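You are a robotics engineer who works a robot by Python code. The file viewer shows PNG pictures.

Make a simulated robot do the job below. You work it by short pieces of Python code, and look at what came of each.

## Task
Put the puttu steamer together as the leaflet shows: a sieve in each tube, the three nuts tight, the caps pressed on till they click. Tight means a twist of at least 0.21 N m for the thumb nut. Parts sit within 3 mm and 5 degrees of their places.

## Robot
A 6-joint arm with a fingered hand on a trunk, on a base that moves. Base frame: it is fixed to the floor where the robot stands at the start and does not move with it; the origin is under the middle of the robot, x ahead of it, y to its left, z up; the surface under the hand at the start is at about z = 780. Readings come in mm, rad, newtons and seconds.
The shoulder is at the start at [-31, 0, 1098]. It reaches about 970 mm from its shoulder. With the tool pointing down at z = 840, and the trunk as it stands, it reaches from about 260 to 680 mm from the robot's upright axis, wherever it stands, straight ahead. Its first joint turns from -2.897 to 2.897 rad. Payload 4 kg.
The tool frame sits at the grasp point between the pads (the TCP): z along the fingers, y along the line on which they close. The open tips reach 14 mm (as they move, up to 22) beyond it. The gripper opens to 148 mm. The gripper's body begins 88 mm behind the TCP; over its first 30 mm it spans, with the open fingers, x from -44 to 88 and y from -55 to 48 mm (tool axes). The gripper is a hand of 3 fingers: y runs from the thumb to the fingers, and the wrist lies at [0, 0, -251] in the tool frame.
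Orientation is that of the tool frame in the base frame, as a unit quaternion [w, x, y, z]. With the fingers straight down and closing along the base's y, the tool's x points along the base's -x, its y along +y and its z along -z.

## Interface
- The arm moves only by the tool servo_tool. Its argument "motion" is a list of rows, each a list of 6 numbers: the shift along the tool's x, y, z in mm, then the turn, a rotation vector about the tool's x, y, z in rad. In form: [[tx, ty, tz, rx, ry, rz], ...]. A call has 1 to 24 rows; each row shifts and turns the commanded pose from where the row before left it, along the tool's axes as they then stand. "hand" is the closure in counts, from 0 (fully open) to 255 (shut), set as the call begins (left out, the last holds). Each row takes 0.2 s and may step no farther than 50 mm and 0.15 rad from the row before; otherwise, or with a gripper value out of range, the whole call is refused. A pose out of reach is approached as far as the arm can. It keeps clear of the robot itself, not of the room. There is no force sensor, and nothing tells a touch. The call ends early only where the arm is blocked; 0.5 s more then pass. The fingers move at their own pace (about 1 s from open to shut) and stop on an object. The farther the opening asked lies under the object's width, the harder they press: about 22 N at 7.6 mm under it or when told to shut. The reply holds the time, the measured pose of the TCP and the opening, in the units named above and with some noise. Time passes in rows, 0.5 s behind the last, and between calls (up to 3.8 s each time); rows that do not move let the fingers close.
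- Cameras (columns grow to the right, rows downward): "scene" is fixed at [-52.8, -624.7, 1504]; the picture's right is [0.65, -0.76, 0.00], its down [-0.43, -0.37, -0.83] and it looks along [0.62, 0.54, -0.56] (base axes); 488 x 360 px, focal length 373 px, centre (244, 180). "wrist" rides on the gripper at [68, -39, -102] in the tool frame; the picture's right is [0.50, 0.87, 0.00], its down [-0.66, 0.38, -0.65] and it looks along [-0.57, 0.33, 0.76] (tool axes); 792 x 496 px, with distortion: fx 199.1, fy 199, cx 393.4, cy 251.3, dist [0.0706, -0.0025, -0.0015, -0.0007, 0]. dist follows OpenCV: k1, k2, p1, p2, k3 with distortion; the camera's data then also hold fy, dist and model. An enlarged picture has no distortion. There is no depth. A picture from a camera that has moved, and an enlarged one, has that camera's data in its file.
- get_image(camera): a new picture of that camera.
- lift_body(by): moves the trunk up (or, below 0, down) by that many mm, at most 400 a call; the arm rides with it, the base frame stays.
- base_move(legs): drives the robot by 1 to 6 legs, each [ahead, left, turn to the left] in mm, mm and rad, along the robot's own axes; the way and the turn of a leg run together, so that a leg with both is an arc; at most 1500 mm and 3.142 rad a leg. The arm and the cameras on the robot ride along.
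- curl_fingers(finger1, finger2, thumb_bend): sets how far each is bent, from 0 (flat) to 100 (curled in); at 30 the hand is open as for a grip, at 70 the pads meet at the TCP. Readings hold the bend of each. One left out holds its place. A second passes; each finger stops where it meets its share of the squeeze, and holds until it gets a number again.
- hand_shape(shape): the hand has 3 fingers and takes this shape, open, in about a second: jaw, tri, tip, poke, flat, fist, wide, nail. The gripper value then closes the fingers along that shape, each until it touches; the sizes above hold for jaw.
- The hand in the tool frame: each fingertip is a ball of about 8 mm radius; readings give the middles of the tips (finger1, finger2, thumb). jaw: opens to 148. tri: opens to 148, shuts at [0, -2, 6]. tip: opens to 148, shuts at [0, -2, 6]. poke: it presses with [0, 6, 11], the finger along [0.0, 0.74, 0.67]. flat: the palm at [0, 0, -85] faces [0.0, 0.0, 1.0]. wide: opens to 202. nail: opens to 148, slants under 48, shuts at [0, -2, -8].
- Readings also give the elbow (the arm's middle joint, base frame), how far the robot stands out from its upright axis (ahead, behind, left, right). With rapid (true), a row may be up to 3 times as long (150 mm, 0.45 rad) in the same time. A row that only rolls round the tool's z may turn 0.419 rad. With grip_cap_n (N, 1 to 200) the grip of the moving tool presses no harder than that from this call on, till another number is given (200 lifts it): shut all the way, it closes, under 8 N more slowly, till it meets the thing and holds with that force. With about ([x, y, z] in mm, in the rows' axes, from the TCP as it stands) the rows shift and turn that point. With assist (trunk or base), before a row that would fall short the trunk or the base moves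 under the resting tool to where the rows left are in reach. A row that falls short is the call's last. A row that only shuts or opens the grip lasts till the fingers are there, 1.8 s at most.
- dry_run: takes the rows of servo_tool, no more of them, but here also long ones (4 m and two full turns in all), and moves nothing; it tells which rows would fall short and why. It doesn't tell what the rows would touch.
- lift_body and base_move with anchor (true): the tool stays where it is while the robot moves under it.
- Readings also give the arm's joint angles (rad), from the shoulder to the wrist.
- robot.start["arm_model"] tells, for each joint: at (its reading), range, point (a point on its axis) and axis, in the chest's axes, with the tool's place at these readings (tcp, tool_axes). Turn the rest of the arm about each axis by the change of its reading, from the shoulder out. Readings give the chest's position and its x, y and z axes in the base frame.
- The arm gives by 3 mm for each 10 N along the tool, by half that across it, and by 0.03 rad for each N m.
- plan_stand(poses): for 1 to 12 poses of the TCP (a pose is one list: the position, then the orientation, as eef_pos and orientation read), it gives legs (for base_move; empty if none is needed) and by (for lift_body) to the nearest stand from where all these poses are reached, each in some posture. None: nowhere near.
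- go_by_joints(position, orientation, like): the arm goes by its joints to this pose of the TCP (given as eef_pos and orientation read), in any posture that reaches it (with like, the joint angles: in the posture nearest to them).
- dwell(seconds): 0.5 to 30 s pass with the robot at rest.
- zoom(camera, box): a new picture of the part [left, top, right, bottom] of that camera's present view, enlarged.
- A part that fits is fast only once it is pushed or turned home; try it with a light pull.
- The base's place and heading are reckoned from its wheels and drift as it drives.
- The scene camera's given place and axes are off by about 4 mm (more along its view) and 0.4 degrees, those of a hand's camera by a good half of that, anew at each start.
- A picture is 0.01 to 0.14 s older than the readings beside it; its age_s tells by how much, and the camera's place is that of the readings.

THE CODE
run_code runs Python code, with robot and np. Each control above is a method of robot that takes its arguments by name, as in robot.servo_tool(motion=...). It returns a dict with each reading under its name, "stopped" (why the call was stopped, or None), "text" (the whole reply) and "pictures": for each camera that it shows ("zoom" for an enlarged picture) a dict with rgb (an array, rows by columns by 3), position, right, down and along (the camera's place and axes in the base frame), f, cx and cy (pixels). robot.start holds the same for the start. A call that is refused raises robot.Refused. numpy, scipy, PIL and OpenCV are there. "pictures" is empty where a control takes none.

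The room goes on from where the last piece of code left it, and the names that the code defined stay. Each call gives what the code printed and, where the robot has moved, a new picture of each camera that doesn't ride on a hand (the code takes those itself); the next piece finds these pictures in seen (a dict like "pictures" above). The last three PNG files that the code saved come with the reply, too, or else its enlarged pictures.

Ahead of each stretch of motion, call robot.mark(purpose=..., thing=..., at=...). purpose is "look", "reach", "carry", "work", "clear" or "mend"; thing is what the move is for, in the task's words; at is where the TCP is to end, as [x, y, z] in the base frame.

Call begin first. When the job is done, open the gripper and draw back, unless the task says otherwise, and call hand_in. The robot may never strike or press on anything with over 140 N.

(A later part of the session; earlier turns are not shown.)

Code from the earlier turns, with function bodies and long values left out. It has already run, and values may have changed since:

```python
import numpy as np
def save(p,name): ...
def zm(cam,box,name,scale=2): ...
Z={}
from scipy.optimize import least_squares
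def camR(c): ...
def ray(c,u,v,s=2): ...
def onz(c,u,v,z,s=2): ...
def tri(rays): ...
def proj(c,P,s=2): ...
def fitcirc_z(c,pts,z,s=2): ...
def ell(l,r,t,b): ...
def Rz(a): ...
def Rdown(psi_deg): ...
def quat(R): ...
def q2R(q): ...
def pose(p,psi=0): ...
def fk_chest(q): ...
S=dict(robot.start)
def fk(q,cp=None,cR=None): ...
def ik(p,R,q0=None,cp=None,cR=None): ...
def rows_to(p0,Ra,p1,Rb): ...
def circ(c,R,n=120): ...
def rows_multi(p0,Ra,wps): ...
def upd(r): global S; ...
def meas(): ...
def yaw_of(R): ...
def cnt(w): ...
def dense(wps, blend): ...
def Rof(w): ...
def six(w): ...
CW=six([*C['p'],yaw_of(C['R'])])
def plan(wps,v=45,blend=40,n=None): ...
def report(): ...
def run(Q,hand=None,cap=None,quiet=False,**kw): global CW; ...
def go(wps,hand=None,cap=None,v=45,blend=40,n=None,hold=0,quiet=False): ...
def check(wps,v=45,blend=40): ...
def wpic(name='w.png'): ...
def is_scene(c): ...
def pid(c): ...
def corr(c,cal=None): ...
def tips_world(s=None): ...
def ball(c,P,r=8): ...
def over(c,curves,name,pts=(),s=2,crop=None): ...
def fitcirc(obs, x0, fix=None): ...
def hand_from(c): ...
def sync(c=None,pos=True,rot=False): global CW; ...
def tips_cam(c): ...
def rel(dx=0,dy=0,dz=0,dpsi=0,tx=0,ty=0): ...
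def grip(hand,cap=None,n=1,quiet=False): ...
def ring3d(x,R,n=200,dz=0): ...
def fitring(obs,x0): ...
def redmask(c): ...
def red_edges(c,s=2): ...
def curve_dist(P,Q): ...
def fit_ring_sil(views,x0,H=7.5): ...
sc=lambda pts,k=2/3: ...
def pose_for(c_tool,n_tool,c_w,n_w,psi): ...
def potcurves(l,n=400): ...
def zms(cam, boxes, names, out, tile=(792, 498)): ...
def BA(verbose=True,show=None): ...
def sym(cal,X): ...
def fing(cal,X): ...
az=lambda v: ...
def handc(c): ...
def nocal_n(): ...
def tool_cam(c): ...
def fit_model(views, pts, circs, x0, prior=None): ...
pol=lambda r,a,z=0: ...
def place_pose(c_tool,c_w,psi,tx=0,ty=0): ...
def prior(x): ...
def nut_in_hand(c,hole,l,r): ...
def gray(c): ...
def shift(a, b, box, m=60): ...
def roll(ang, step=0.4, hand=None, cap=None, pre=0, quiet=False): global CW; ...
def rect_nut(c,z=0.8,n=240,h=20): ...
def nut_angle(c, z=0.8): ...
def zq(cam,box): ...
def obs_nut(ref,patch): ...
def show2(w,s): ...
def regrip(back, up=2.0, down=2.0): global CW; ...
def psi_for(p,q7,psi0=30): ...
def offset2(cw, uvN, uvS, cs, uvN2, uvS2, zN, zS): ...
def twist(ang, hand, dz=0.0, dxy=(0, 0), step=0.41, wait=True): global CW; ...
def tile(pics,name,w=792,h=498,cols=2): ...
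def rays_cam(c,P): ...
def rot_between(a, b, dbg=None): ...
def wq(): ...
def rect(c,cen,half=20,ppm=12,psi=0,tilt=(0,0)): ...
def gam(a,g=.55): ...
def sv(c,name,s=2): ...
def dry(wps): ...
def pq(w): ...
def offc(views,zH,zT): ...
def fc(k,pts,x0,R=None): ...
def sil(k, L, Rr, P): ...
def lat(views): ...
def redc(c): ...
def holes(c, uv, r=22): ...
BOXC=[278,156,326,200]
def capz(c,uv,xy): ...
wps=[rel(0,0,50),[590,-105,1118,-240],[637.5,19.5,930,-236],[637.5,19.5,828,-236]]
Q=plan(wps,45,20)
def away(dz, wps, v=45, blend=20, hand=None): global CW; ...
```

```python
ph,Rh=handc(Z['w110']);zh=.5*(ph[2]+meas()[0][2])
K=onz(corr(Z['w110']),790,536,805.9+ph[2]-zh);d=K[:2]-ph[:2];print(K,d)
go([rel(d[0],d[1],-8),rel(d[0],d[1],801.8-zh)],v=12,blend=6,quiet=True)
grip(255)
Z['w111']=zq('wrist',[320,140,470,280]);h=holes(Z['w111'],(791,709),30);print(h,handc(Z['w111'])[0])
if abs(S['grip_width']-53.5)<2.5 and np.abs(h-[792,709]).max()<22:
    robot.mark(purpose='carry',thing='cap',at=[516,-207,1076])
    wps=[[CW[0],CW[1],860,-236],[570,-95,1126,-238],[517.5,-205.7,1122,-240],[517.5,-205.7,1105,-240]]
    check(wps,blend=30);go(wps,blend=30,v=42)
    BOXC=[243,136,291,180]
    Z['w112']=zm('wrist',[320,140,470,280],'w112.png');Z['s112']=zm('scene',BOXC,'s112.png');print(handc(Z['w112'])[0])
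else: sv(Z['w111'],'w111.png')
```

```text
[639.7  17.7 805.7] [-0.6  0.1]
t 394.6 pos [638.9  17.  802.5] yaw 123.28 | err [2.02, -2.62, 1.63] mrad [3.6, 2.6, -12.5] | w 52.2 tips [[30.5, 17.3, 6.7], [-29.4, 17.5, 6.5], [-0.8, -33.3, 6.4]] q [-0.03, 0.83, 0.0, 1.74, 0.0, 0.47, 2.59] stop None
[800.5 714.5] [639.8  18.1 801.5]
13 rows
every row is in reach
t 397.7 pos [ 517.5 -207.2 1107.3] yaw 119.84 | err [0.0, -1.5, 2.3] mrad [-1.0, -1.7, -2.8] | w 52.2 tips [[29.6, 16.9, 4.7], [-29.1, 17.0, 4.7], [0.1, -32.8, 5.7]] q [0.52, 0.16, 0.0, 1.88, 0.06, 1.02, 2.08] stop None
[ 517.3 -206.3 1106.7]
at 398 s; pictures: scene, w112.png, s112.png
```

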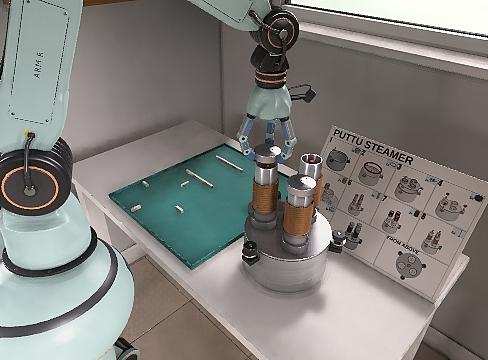

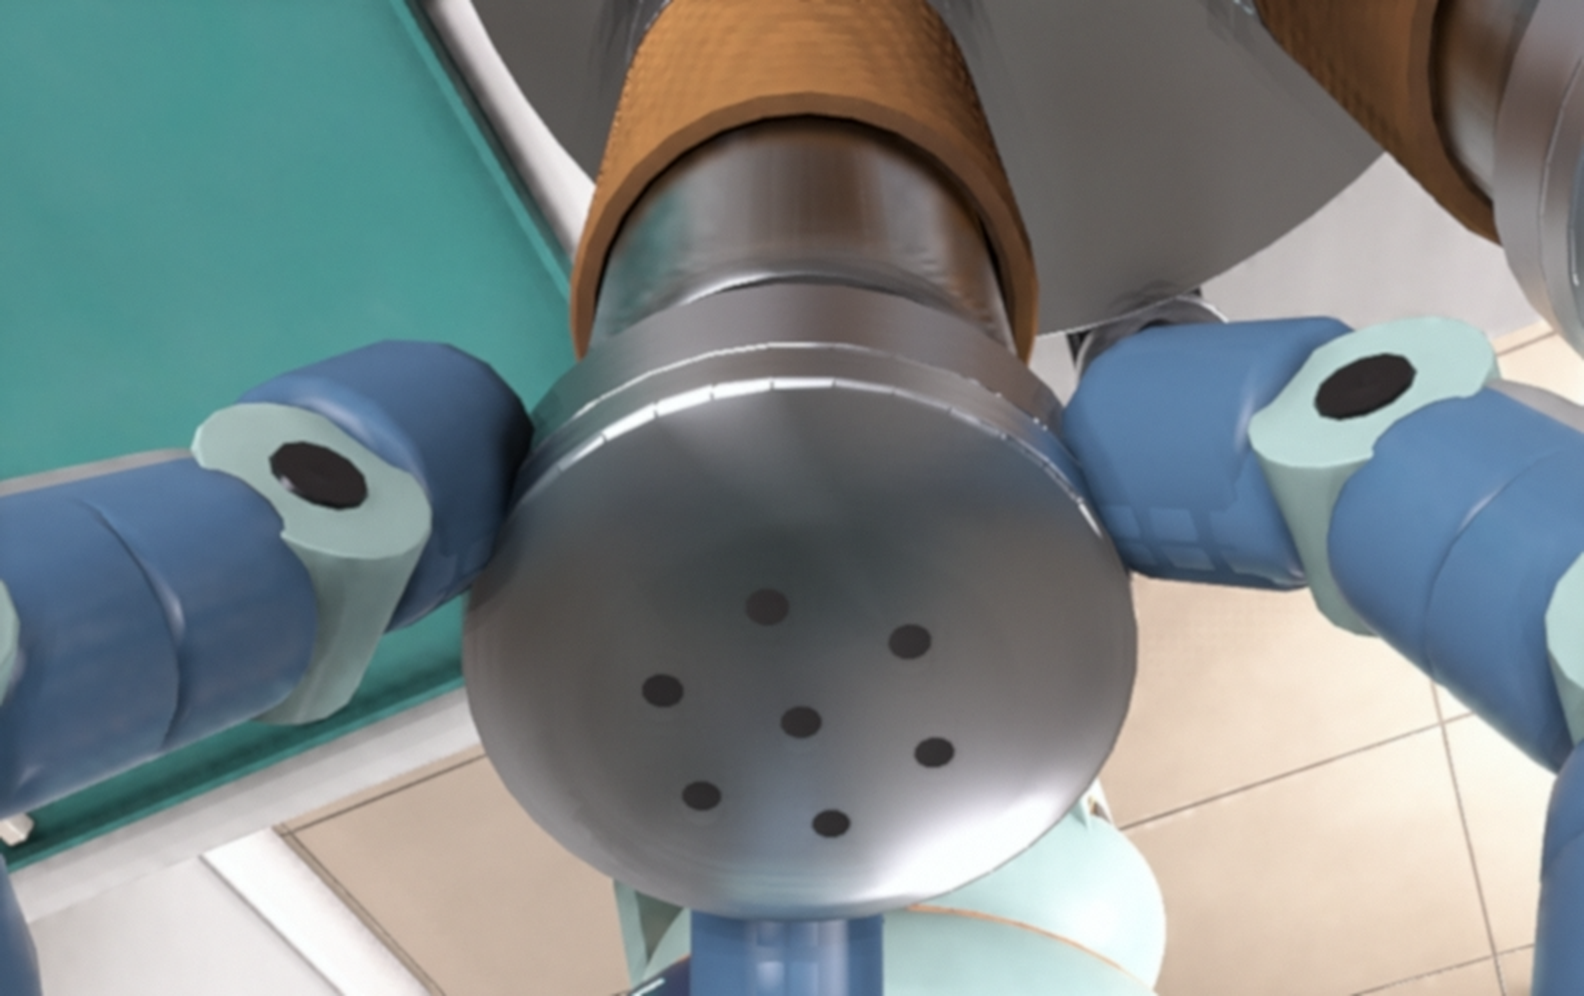

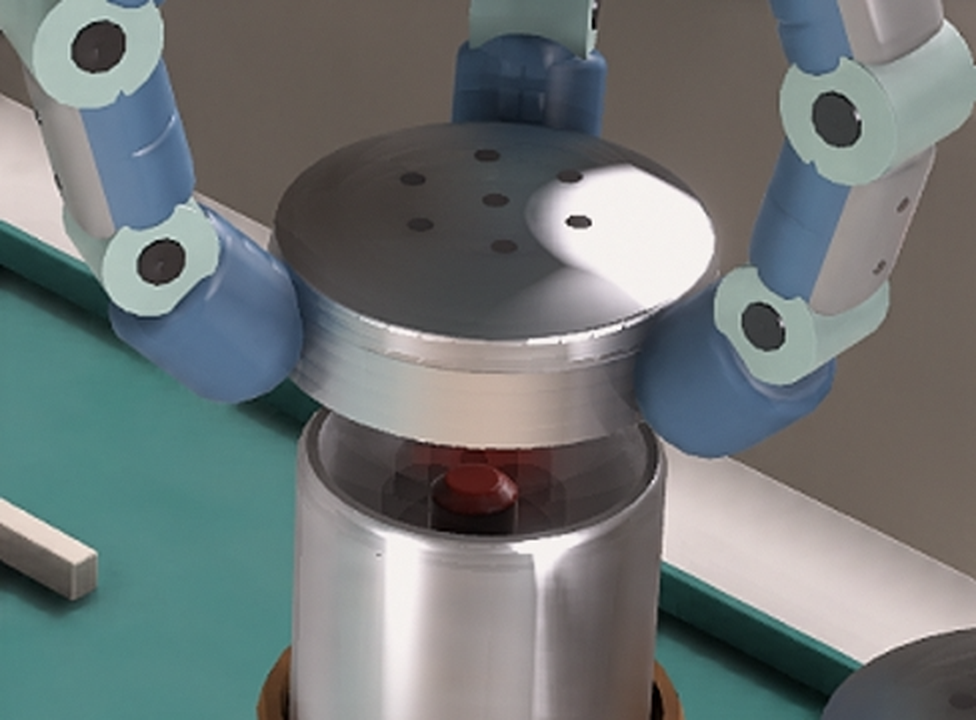

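```python
P=[516,-207.3]
Cc,e=tri([ray(corr(Z['w112']),801,722),ray(corr(Z['s112']),495,200)]);print(Cc,e)
Hw=onz(corr(Z['w112']),801,722,Cc[2]);Hs=onz(corr(Z['s112']),495,200,Cc[2])
Tw=sil('w112',[(601,290),(591,340)],[(1002,290),(1012,345)],P);Ts=sil('s112',[(297,460),(291,640)],[(665,480),(656,650)],P);print(Tw,Ts)
mv=lat([('w112',Hw,Tw[0]),('s112',Hs,Ts[0])])
print('rim',fc('s112',[(306,445),(657,460),(490,538),(380,518),(590,520)],[0,0,1075.5]))
zb=Cc[2]-19.9
print('bottom',fc('w112',[(800,280),(690,298),(600,342),(910,297),(1010,347)],[0,0,zb],29.2),fc('s112',[(292,380),(350,420),(450,445),(550,445),(635,425)],[0,0,zb],29.2))
print('edge',fc('w112',[(465,640),(1136,640),(800,383),(800,920)],[0,0,zb+16.2]),fc('s112',[(274,226),(716,243),(500,339),(490,121),(380,322)],[0,0,zb+16.2]))
```

```text
[ 516.6 -207.2 1112.9] [0.26, 0.26]
(array([ 516. , -207.4]), np.float64(25.180029333504326)) (array([ 516.3, -207.7]), np.float64(24.956802289189564))
w112 [ 516.5 -206.9] [ 516.  -207.4] across 0.63
s112 [ 516.5 -207.5] [ 516.3 -207.7] across 0.02
move [-0.6 -0.4]
rim (array([ 516.2, -207.5, 1075.5,   23.7]), 0.3)
bottom (array([ 517.4, -207.5, 1093. ,   29.2]), 0.1) (array([ 515.8, -207.9, 1093. ,   29.2]), 0.2)
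edge (array([ 516.9, -207.1, 1109.2,   28.6]), 0.2) (array([ 516. , -208. , 1109.2,   29.2]), 0.4)
at 398 s; pictures: none, as the robot has not moved
```

```python
zn=CW[2]-(Cc[2]-1083.4)
go([rel(-.6,-.4,-5),rel(-.6,-.4,zn+1-CW[2])],v=8,blend=3,quiet=True)
robot.mark(purpose='work',thing='cap',at=[516,-207,1076])
ez=meas()[0][2]-CW[2];print('ez',ez)
if ez<4.5:
    go([rel(0,0,zn-10-CW[2])],v=4)
Z['s113']=zm('scene',BOXC,'s113.png');Z['s113b']=zq('scene',[234,150,300,240])
u=proj(corr(Z['s113']),[516.2,-207.4,1083.4])[0];print(u,capz(Z['s113'],u,[516.2,-207.4]))
```

```text
ez 2.3552565415163826
t 400.3 pos [ 515.2 -208.2 1076.2] yaw 119.74 | err [-1.7, -2.1, 10.66] mrad [-2.3, -7.9, -4.5] | w 52.8 tips [[29.6, 16.9, 4.7], [-27.7, 16.8, 4.9], [0.1, -32.8, 5.7]] q [0.51, 0.2, 0.0, 1.92, 0.06, 0.93, 2.08] stop None
[483.  393.3] (array([485.2, 395.9]), 1083.01)
at 400 s; pictures: scene, s113.png
```

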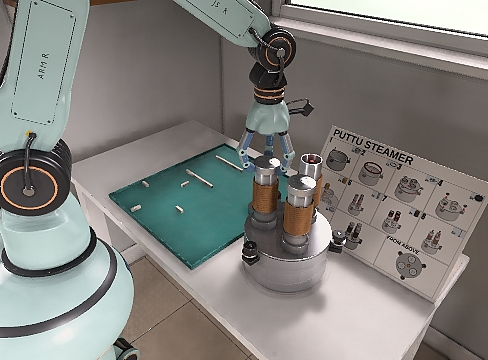

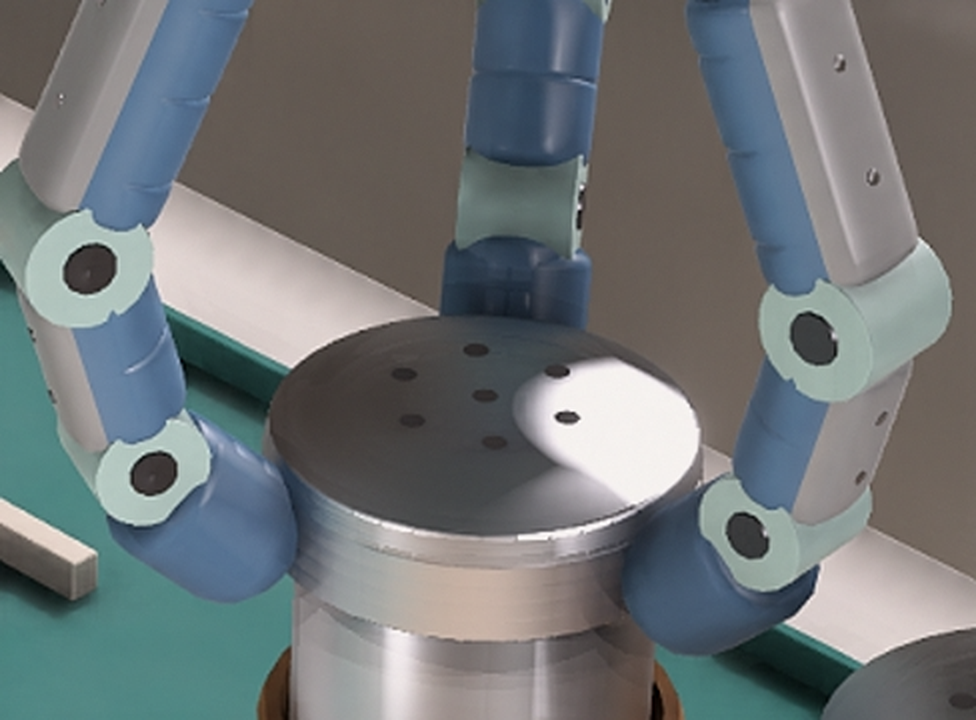

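```python
go([rel(0,0,zn+4.5-CW[2])],v=8)
Z['s114']=zq('scene',BOXC);Z['s114b']=zq('scene',[234,150,300,240])
print(capz(Z['s114'],(486,368),[516.2,-207.4]),'sleeve',shift(Z['s113b'],Z['s114b'],(365,420,570,520),m=20),'socket',shift(Z['s113b'],Z['s114b'],(355,570,570,650),m=10))
tile([Z['s113b'],Z['s114b']],'o1.png')
```

```text
t 401.2 pos [ 516.  -207.6 1080.1] yaw 119.84 | err [-0.9, -1.5, 0.06] mrad [0.7, -2.7, -2.8] | w 52.5 tips [[29.6, 16.9, 4.7], [-27.7, 16.8, 4.9], [0.1, -32.8, 5.7]] q [0.51, 0.19, 0.0, 1.92, 0.06, 0.95, 2.08] stop None
(array([488.1, 371. ]), 1086.9) sleeve (array([ -0.9, -11.9], dtype=float32), 0.91) socket (array([ 0., -0.], dtype=float32), 0.99)
at 401 s; pictures: scene, o1.png
```

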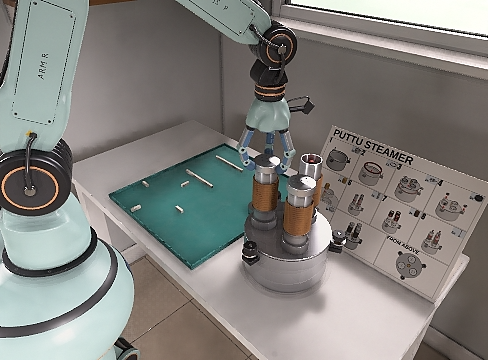

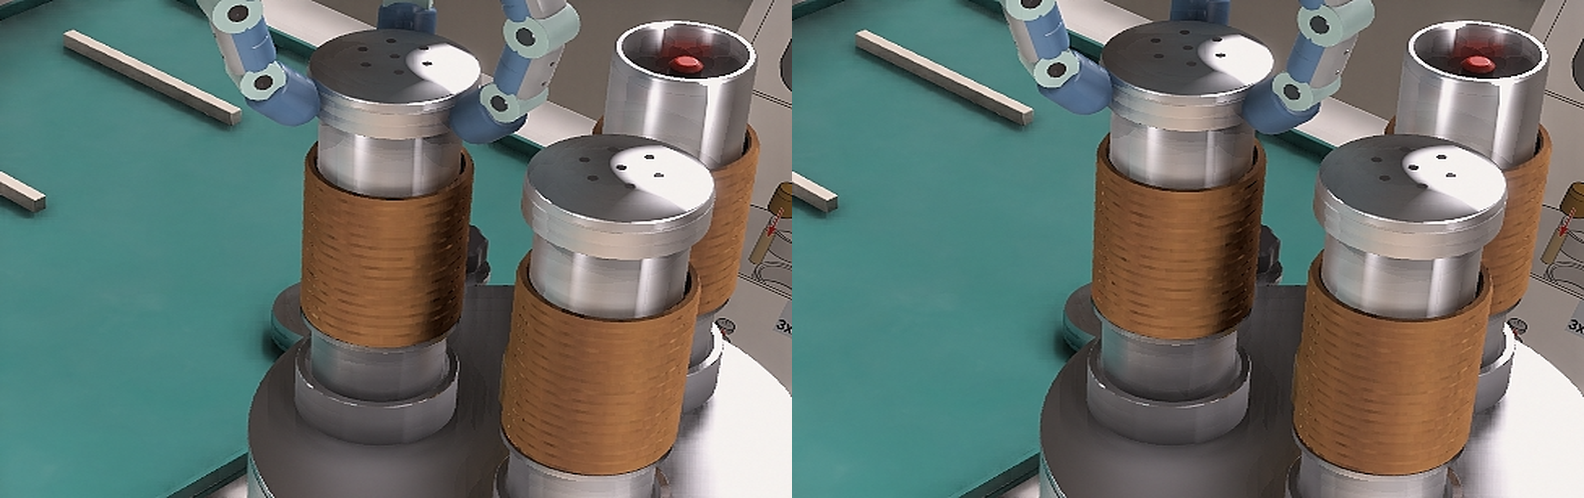

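```python
print('wall',[onz(corr(Z['w62']),*p,795) for p in ((1100,600),(1135,800))])
go([rel(0,0,zn-3.2-CW[2])],v=8,quiet=True)
robot.mark(purpose='clear',thing='cap',at=[516,-207,1115])
grip(cnt(72),quiet=True)
Z['s115']=zq('scene',BOXC);print(capz(Z['s115'],(485,395),[516.2,-207.4]))
robot.mark(purpose='reach',thing='cap',at=[662.9,-73.7,802])
check([rel(0,0,42),[645,-88,1112,-215],[661.5,-71.5,930,-188],[661.5,-71.5,828,-188]],blend=25)
away(42,[[645,-88,1112,-215],[661.5,-71.5,930,-188],[661.5,-71.5,828,-188]],blend=25)
Z['w116']=zm('wrist',[290,130,500,290],'w116.png');print(handc(Z['w116'])[0])
```

```text
wall [array([ 673.6, -121.4,  795. ]), array([ 595.4, -114.1,  795. ])]
(array([482.9, 390.6]), 1083.82)
13 rows
every row is in reach
t 406.0 pos [662.9 -74.8 828.3] yaw 171.40 | err [1.4, -3.3, 0.3] mrad [2.3, 3.9, -10.5] | w 72.5 tips [[38.1, 22.7, 5.8], [-38.1, 22.1, 5.4], [0.6, -44.3, 6.5]] q [0.14, 0.83, 0.0, 1.64, 0.03, 0.58, 1.56] stop None
[663.2 -72.6 828.2]
at 406 s; pictures: scene, w116.png
```

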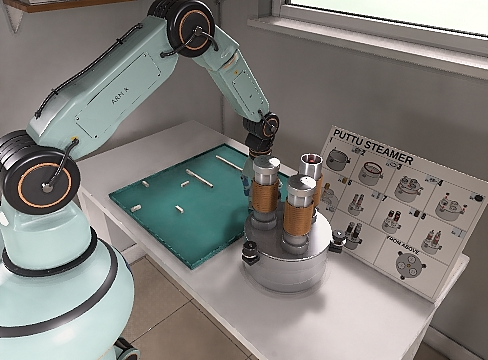

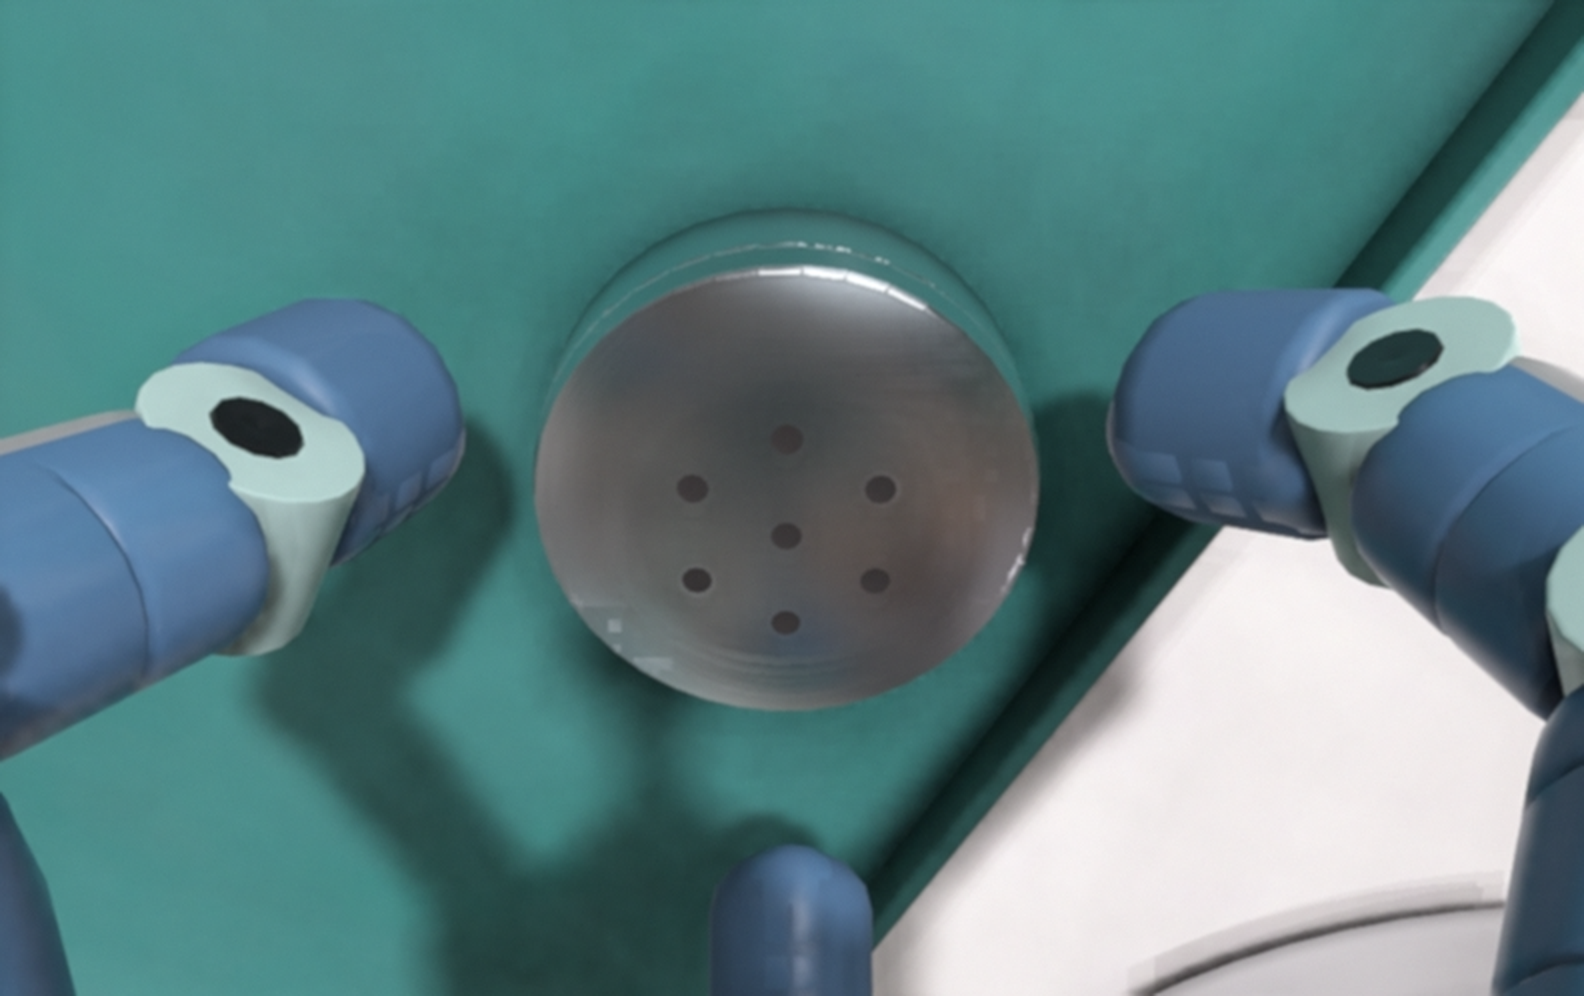

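```python
ph,Rh=handc(Z['w116']);zh=.5*(ph[2]+meas()[0][2])
K=onz(corr(Z['w116']),786,536,805.9+ph[2]-zh);d=K[:2]-ph[:2];print(K,d)
go([rel(d[0],d[1],-8),rel(d[0],d[1],801.8-zh)],v=12,blend=6,quiet=True)
grip(255)
Z['w117']=zq('wrist',[320,140,470,280]);h=holes(Z['w117'],(791,709),30);print(h,handc(Z['w117'])[0])
if abs(S['grip_width']-53.5)<2.5 and np.abs(h-[792,709]).max()<22:
    robot.mark(purpose='carry',thing='cap',at=[598,-271.5,1076])
    wps=[[CW[0],CW[1],930,-190],[645,-135,1126,-228],[598.7,-269.6,1122,-243],[598.7,-269.6,1105,-243]]
    check(wps,blend=30);go(wps,blend=30,v=42)
    BOXC=[288,131,336,175]
    Z['w118']=zm('wrist',[320,140,470,280],'w118.png');Z['s118']=zm('scene',BOXC,'s118.png');print(handc(Z['w118'])[0])
else: sv(Z['w117'],'w117.png')
```

```text
[663.  -72.4 805.8] [-0.3  0.3]
t 408.6 pos [662.1 -73.7 802.3] yaw 171.40 | err [0.9, -2.46, 0.73] mrad [2.3, 3.9, -10.5] | w 55.3 tips [[29.9, 18.1, 4.2], [-30.1, 16.2, 5.5], [0.4, -34.2, 4.9]] q [0.14, 0.88, 0.0, 1.62, 0.03, 0.55, 1.56] stop None
[797.  711.4] [663.5 -73.1 801.3]
13 rows
every row is in reach
t 411.9 pos [ 597.9 -270.7 1104.8] yaw 116.50 | err [-0.8, -1.1, -0.2] mrad [4.8, 4.1, -8.7] | w 54.8 tips [[29.7, 16.9, 4.4], [-28.6, 17.1, 5.3], [-0.6, -32.2, 3.9]] q [0.55, 0.42, 0.0, 1.48, 0.06, 1.16, 2.11] stop None
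[ 598.8 -270.9 1105.7]
at 412 s; pictures: scene, w118.png, s118.png
```

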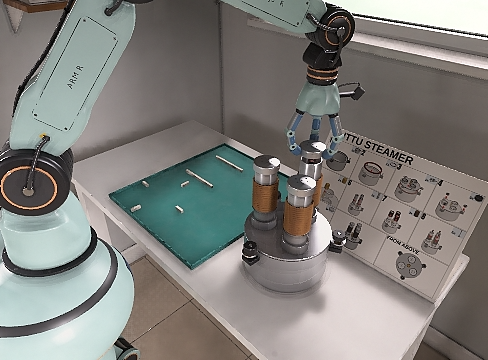

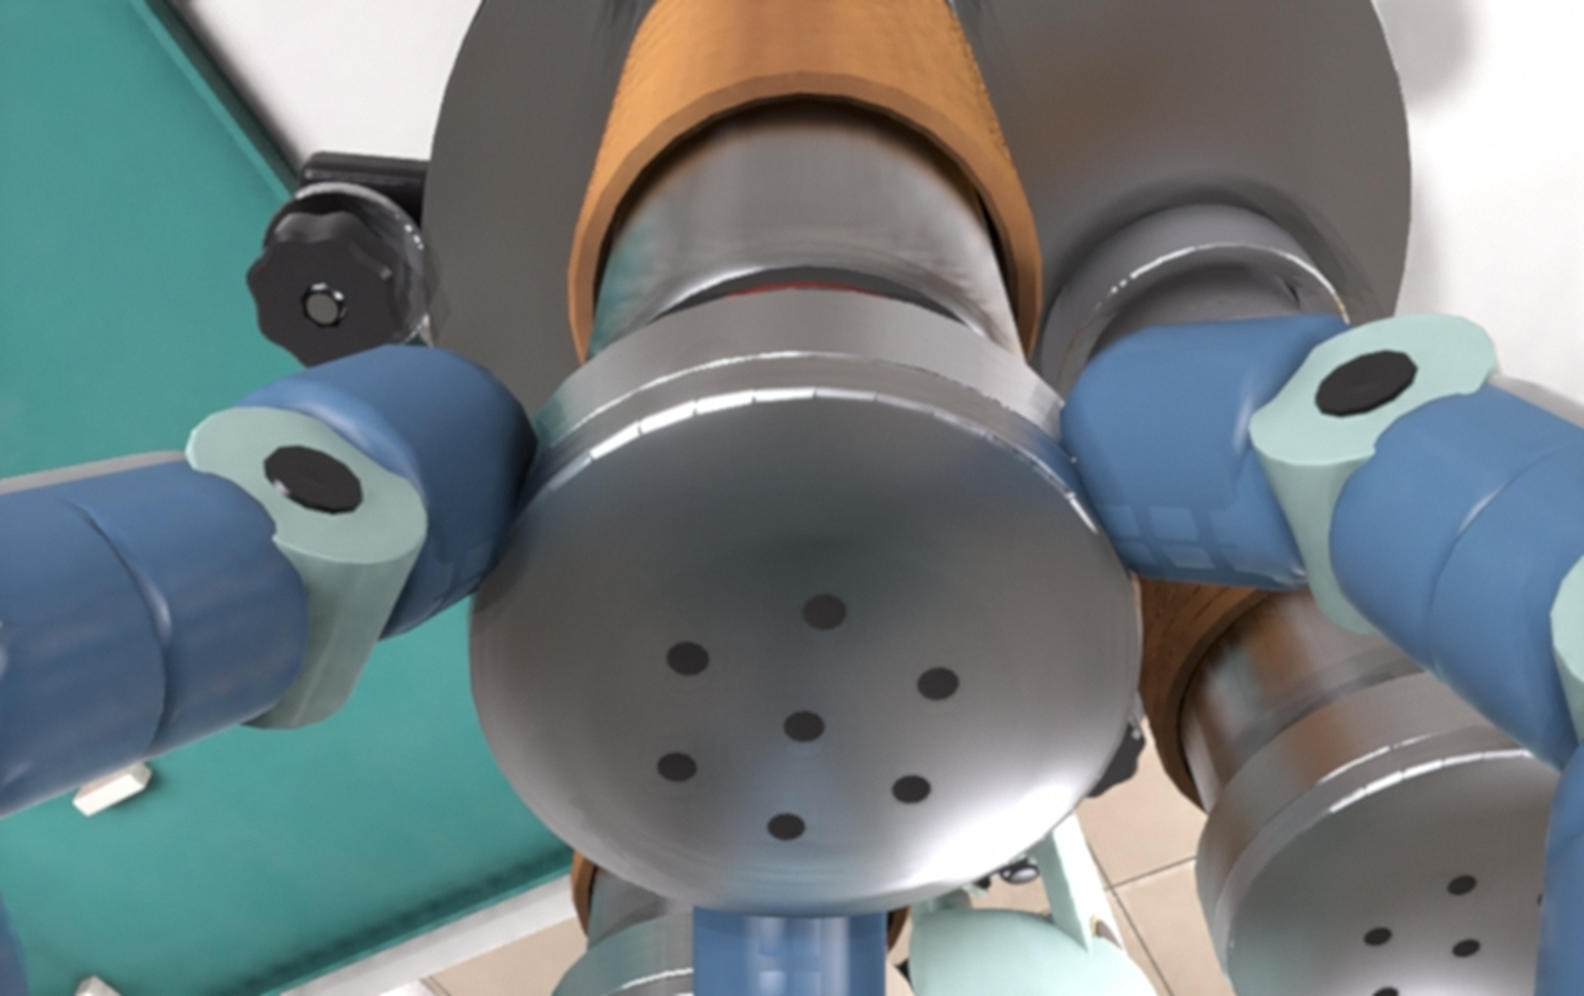

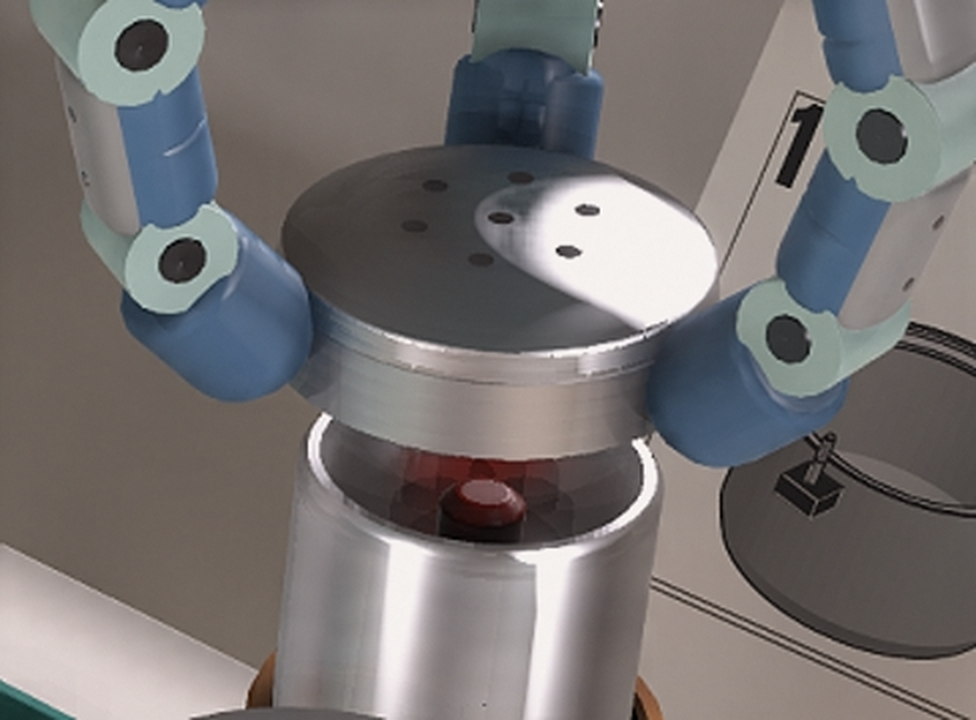

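```python
def fitcap(obs,cen,x0):
    # the cap's top edge (R 28.6) and its centre hole (3.7 above), with tilt
    rays=[ray(corr(Z[k]),*p) for k,pts in obs for p in pts];cr=[ray(corr(Z[k]),*p) for k,p in cen]
    def f(x):
        n=np.array([x[3],x[4],1.]);n/=np.linalg.norm(n);e=[]
        for o,d in rays:
            p=o+d*((x[:3]-o)@n)/(d@n);e.append(np.linalg.norm(p-x[:3])-28.65)
        for o,d in cr: e+=list(np.cross(x[:3]+3.7*n-o,d))
        return np.array(e)
    s=least_squares(f,[*x0,0,0]);n=np.array([s.x[3],s.x[4],1.]);n/=np.linalg.norm(n)
    return s.x[:3],np.degrees(s.x[3:]),s.x[:3]-16.2*n,np.abs(s.fun).max()
print('cap1',fitcap([('w104',[(457,630),(1125,630),(790,368),(790,913)]),('s104',[(259,228),(740,278),(540,378),(460,122),(380,352)])],[('w104',(791,709)),('s104',(504,216))],[499,-310,1107]))
print('cap2',fitcap([('w112',[(465,640),(1136,640),(800,383),(800,920)]),('s112',[(274,226),(716,243),(500,339),(490,121),(380,322)])],[('w112',(801,722)),('s112',(495,200))],[516,-207,1107]))
F=fitcap([('w118',[(470,645),(1141,645),(800,392),(800,916),(595,458),(990,438)]),('s118',[(282,237),(717,268),(520,352),(480,145),(390,334)])],[('w118',(804,726)),('s118',(501,217))],[598,-271,1107]);print('cap3',F)
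P=[598,-271.5]
Tw=sil('w118',[(600,280),(588,350)],[(1008,285),(1022,345)],P);Ts=sil('s118',[(300,460),(277,660)],[(661,500),(637,680)],P);print(Tw,Ts)
mv=lat([('w118',F[2],Tw[0]),('s118',F[2],Ts[0])])
print('rim',fc('w118',[(805,266),(720,281),(660,314),(900,283),(955,318)],[0,0,1075.5],23.5),fc('s118',[(307,445),(658,478),(500,549),(390,525),(600,535)],[0,0,1075.5]))
print('bottom',fc('w118',[(805,288),(690,305),(590,358),(910,303),(1015,357)],[0,0,F[2][2]],29.2),fc('s118',[(292,388),(350,425),(450,453),(550,457),(640,438)],[0,0,F[2][2]],29.2))
```

```text
cap1 (array([ 498.3, -310.1, 1106.9]), array([-0.1, -0.2]), array([ 498.3, -310. , 1090.7]), np.float64(0.4963426128374522))
cap2 (array([ 516.6, -207.2, 1108.7]), array([-0.8, -0.3]), array([ 516.8, -207.2, 1092.5]), np.float64(0.8276828750117211))
cap3 (array([ 597.6, -271.4, 1108.3]), array([-1.9,  1.9]), array([ 598.2, -271.9, 1092.1]), np.float64(0.7462490506064476))
(array([ 597.4, -272.4]), np.float64(25.5821487628889)) (array([ 598.3, -272.1]), np.float64(24.791616101015517))
w118 [ 598.2 -271.9] [ 597.4 -272.4] across 0.79
s118 [ 598.2 -271.9] [ 598.3 -272.1] across -0.23
move [-0.6 -0.6]
rim (array([ 598.8, -272.9, 1075.5,   23.5]), 0.1) (array([ 597.9, -272.3, 1075.5,   23.9]), 0.3)
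bottom (array([ 598.3, -272. , 1092.1,   29.2]), 0.1) (array([ 597.4, -270.3, 1092.1,   29.2]), 0.2)
at 412 s; pictures: none, as the robot has not moved
```

```python
n0=np.array([np.radians(-1.9),np.radians(1.9),1]);print(np.degrees((Rof(rel(0,0,0,0,1.7,1.7))@Rof(CW).T@n0)[:2]))
assert np.abs(np.degrees((Rof(rel(0,0,0,0,1.7,1.7))@Rof(CW).T@n0)[:2])).max()<0.5
zn=CW[2]-(F[0][2]+4.2-1083.4)
go([rel(0,-.9,-6,0,1.7,1.7),rel(0,-.9,zn+1-CW[2],0,1.7,1.7)],v=8,blend=3)
robot.mark(purpose='work',thing='cap',at=[598,-272,1076])
ez=meas()[0][2]-CW[2];print('ez',ez)
if ez<4.5:
    go([rel(0,0,zn-10-CW[2])],v=4)
Z['s119']=zm('scene',BOXC,'s119.png');Z['s119b']=zq('scene',[280,150,340,236]);Z['w119']=zm('wrist',[320,120,470,280],'w119.png')
u=proj(corr(Z['s119']),[598,-272.2,1083.4])[0];print(u,capz(Z['s119'],u,[598,-272.2]))
```

```text
[-0.2  0.2]
t 413.4 pos [ 598.2 -271.9 1078.2] yaw 116.66 | err [-0.5, -1.4, 1.3] mrad [2.4, -0.0, -6.0] | w 54.7 tips [[29.7, 16.9, 4.4], [-28.6, 17.1, 5.3], [-0.5, -31.3, 4.7]] q [0.55, 0.47, 0.0, 1.48, 0.07, 1.15, 2.1] stop None
ez 1.2985855393055772
t 414.6 pos [ 597.7 -274.2 1075.3] yaw 116.66 | err [-1.0, -3.7, 9.4] mrad [-3.9, -10.3, -6.1] | w 55.3 tips [[29.7, 16.9, 4.4], [-29.6, 16.5, 4.2], [-0.5, -31.3, 4.7]] q [0.55, 0.47, 0.0, 1.49, 0.07, 1.13, 2.1] stop None
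[488.5 407.3] (array([491.9, 400.3]), 1084.56)
at 415 s; pictures: scene, s119.png, w119.png
```

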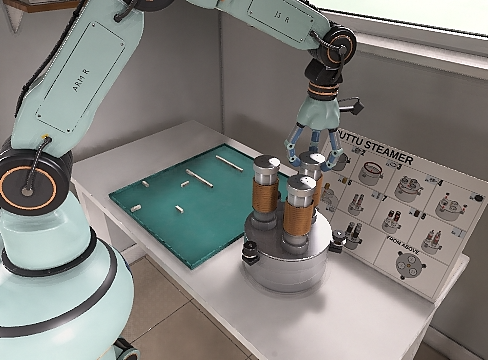

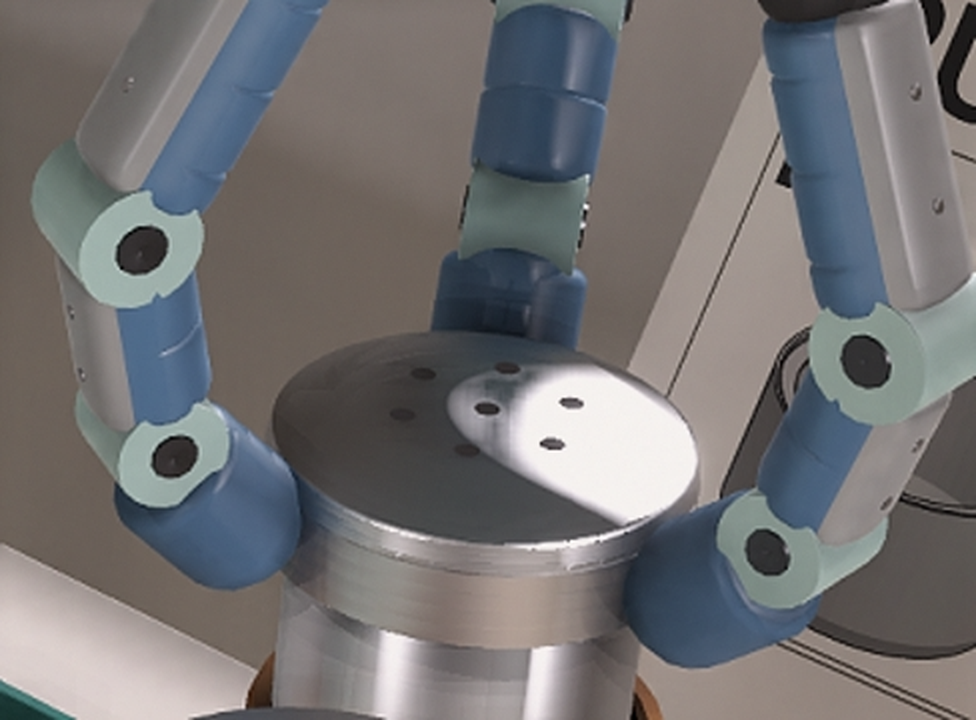

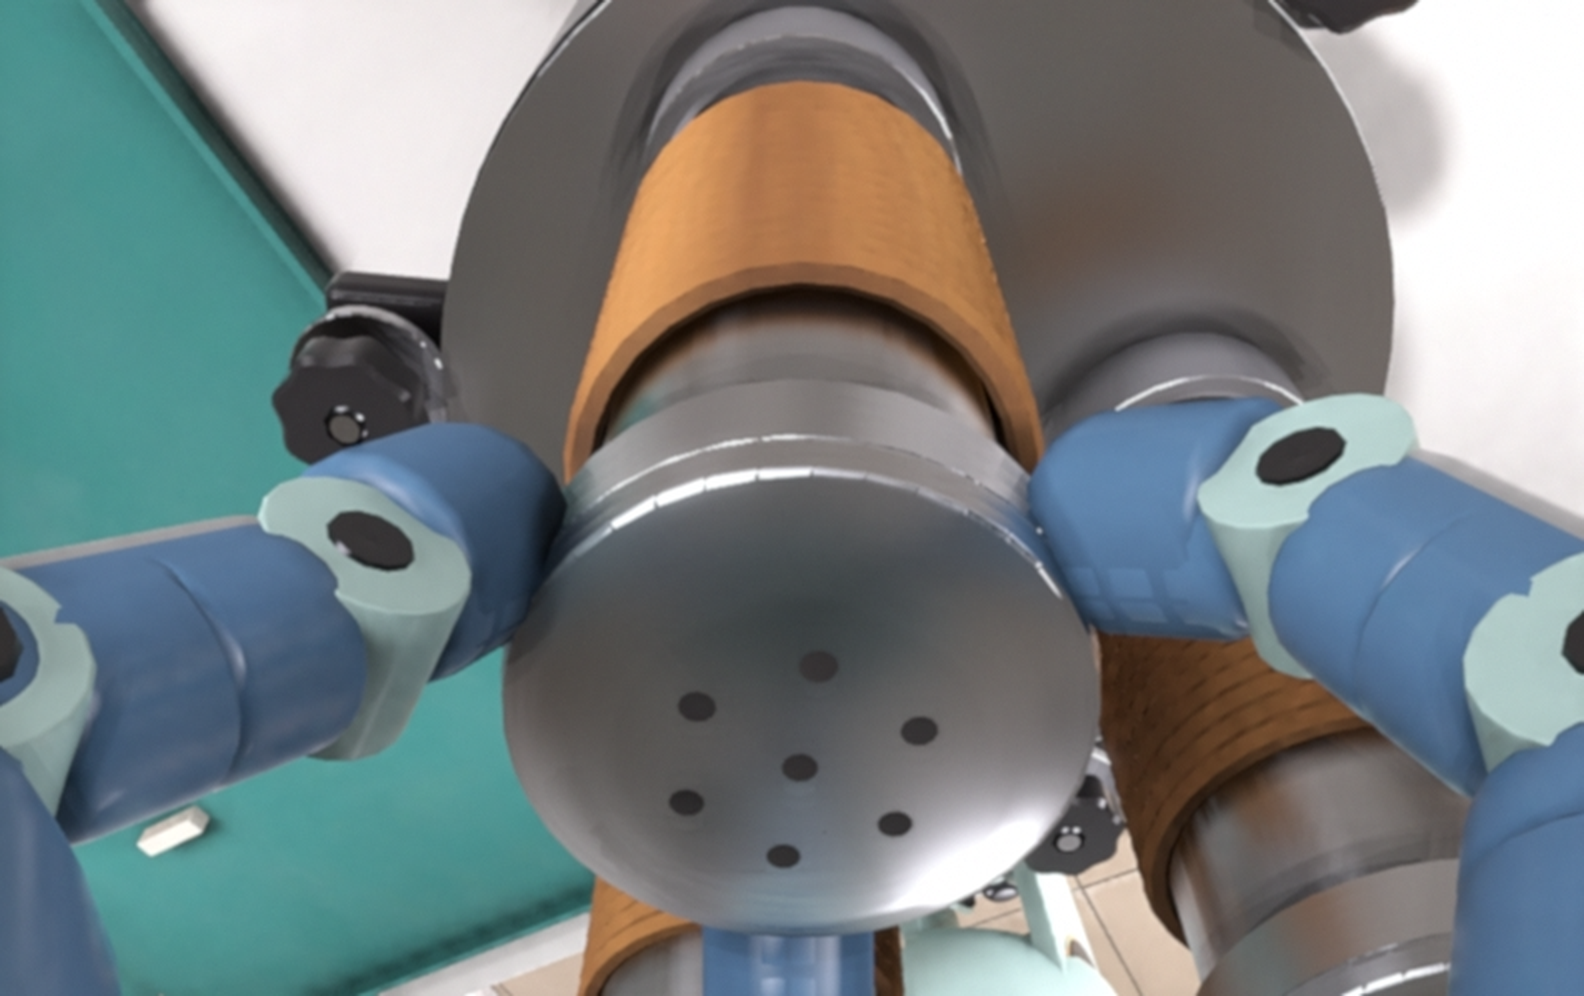

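```python
go([rel(0,0,zn+4.5-CW[2])],v=8)
Z['s120']=zq('scene',BOXC);Z['s120b']=zq('scene',[280,150,340,236]);Z['w120']=zm('wrist',[320,120,470,280],'w120.png')
print('cap',shift(Z['s119'],Z['s120'],(380,350,620,480),m=30),'sleeve',shift(Z['s119b'],Z['s120b'],(525,380,580,490),m=20))
tile([Z['s119b'],Z['s120b']],'o1.png')
```

```text
t 415.6 pos [ 597.8 -272.1 1079.8] yaw 116.66 | err [-0.9, -1.6, -0.6] mrad [0.3, -3.5, -6.0] | w 55.4 tips [[29.3, 17.2, 5.2], [-29.9, 15.8, 5.4], [0.6, -33.1, 4.8]] q [0.55, 0.47, 0.0, 1.48, 0.07, 1.15, 2.1] stop None
cap (array([ -0.8, -17.6], dtype=float32), 1.0) sleeve (array([-0.2, -0. ], dtype=float32), 0.7)
at 416 s; pictures: scene, w120.png, o1.png
```

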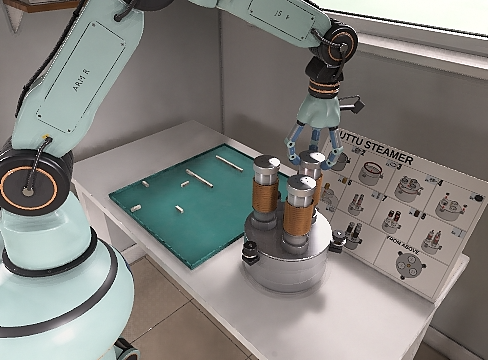

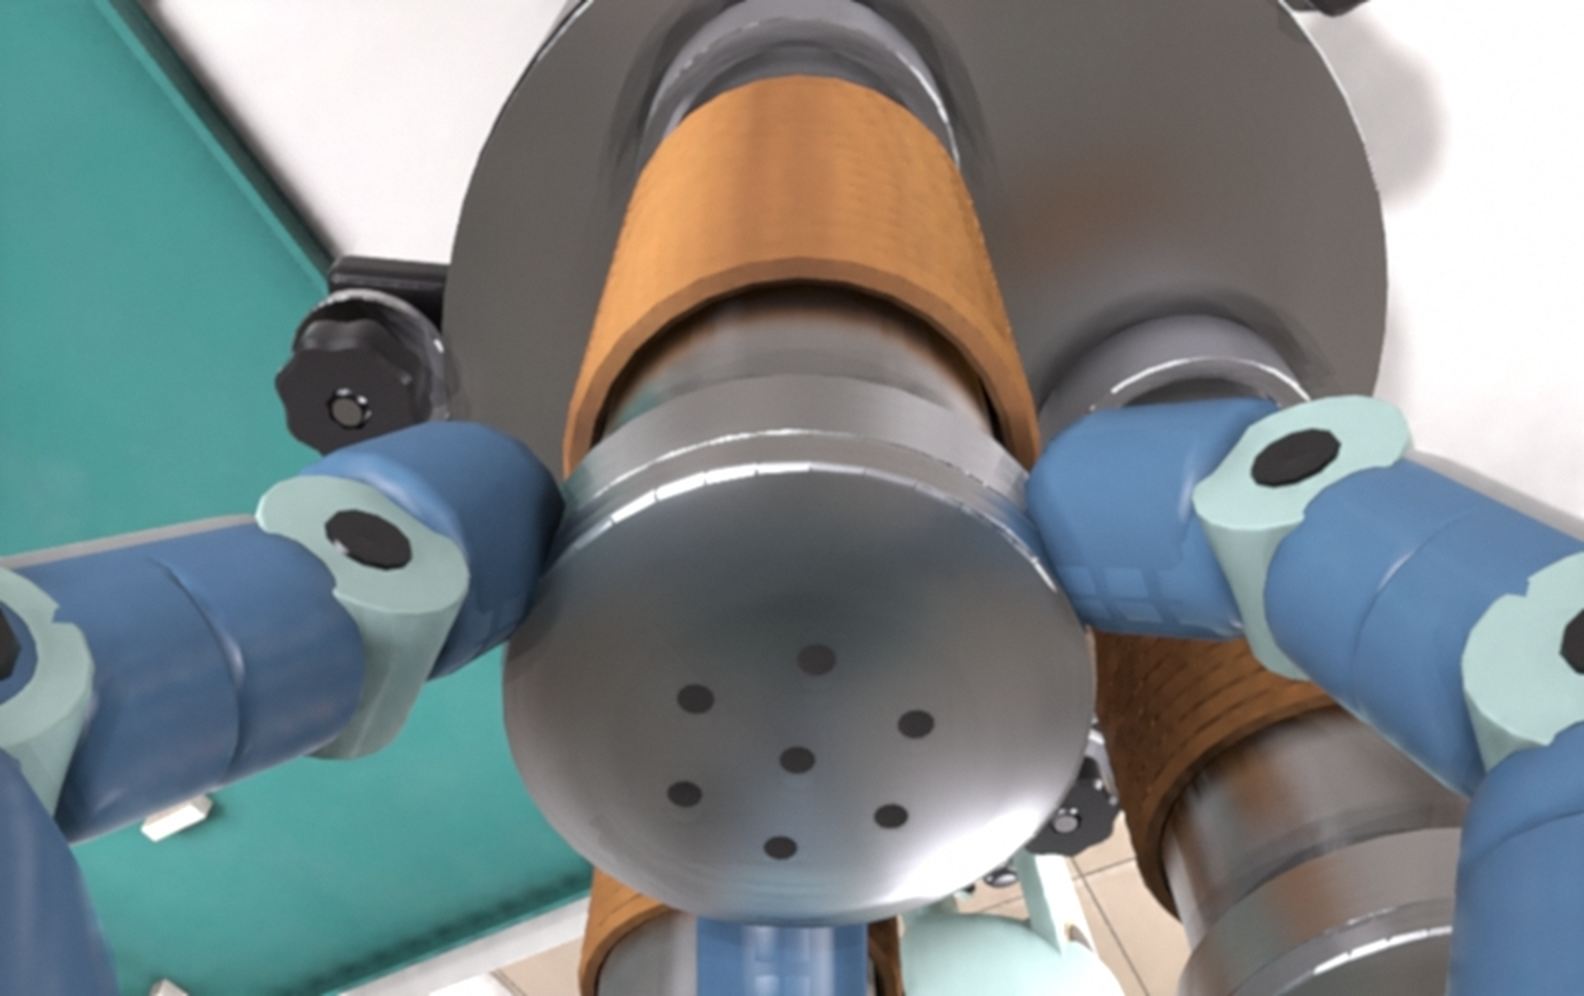

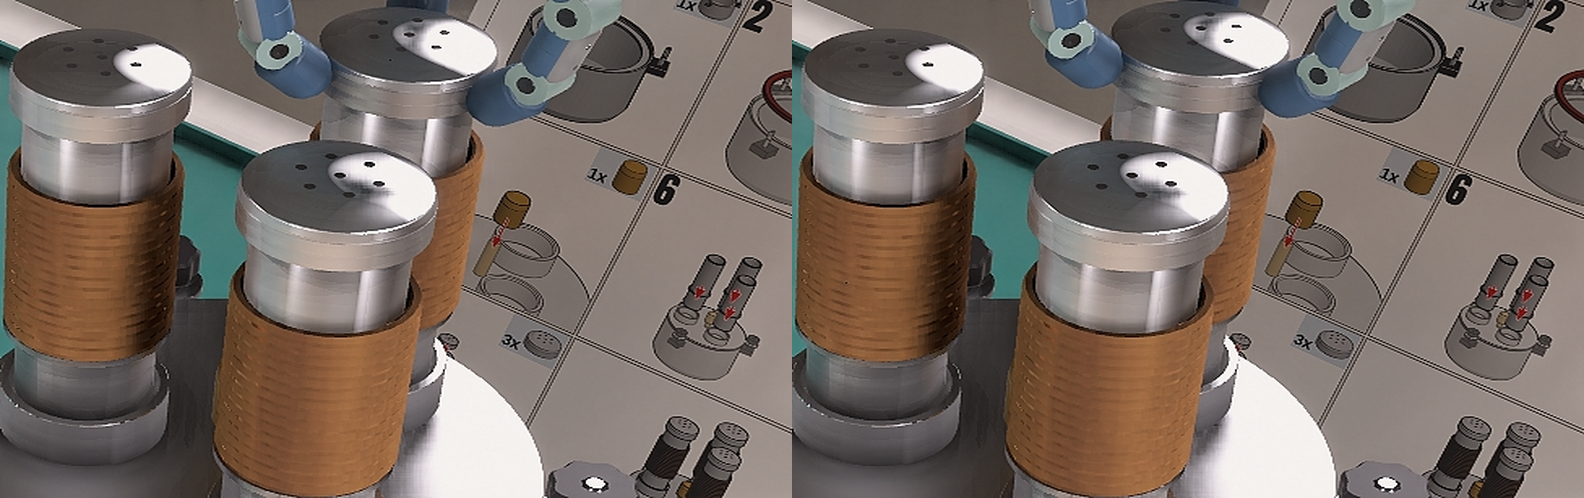

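```python
print('sleeve top',shift(Z['s119'],Z['s120'],(630,665,680,718),m=20),'sleeve',shift(Z['s119b'],Z['s120b'],(530,225,570,330),m=12))
go([rel(0,0,zn-3.2-CW[2])],v=8,quiet=True)
robot.mark(purpose='clear',thing='cap',at=[520,-60,1180])
grip(cnt(74),quiet=True)
away(45,[[560,-170,1170,-236,0,0],[520,-60,1180,-232,0,0]],blend=30,v=42)
Z['end']=zm('scene',[230,140,360,300],'end.png')
Z['endw']=wq();sv(Z['endw'],'endw.png')
```

```text
sleeve top (array([ -1.4, -16.9], dtype=float32), 0.97) sleeve (array([-0.3, -0.3], dtype=float32), 0.91)
t 419.1 pos [ 520.7  -59.7 1180.6] yaw 127.43 | err [0.7, 0.3, 0.6] mrad [-1.8, 0.9, -9.9] | w 73.4 tips [[39.8, 22.9, 5.9], [-39.5, 21.2, 6.1], [0.3, -45.3, 6.2]] q [0.16, -0.03, 0.0, 1.88, 0.01, 1.19, 2.32] stop None
at 419 s; pictures: scene, end.png, endw.png
```

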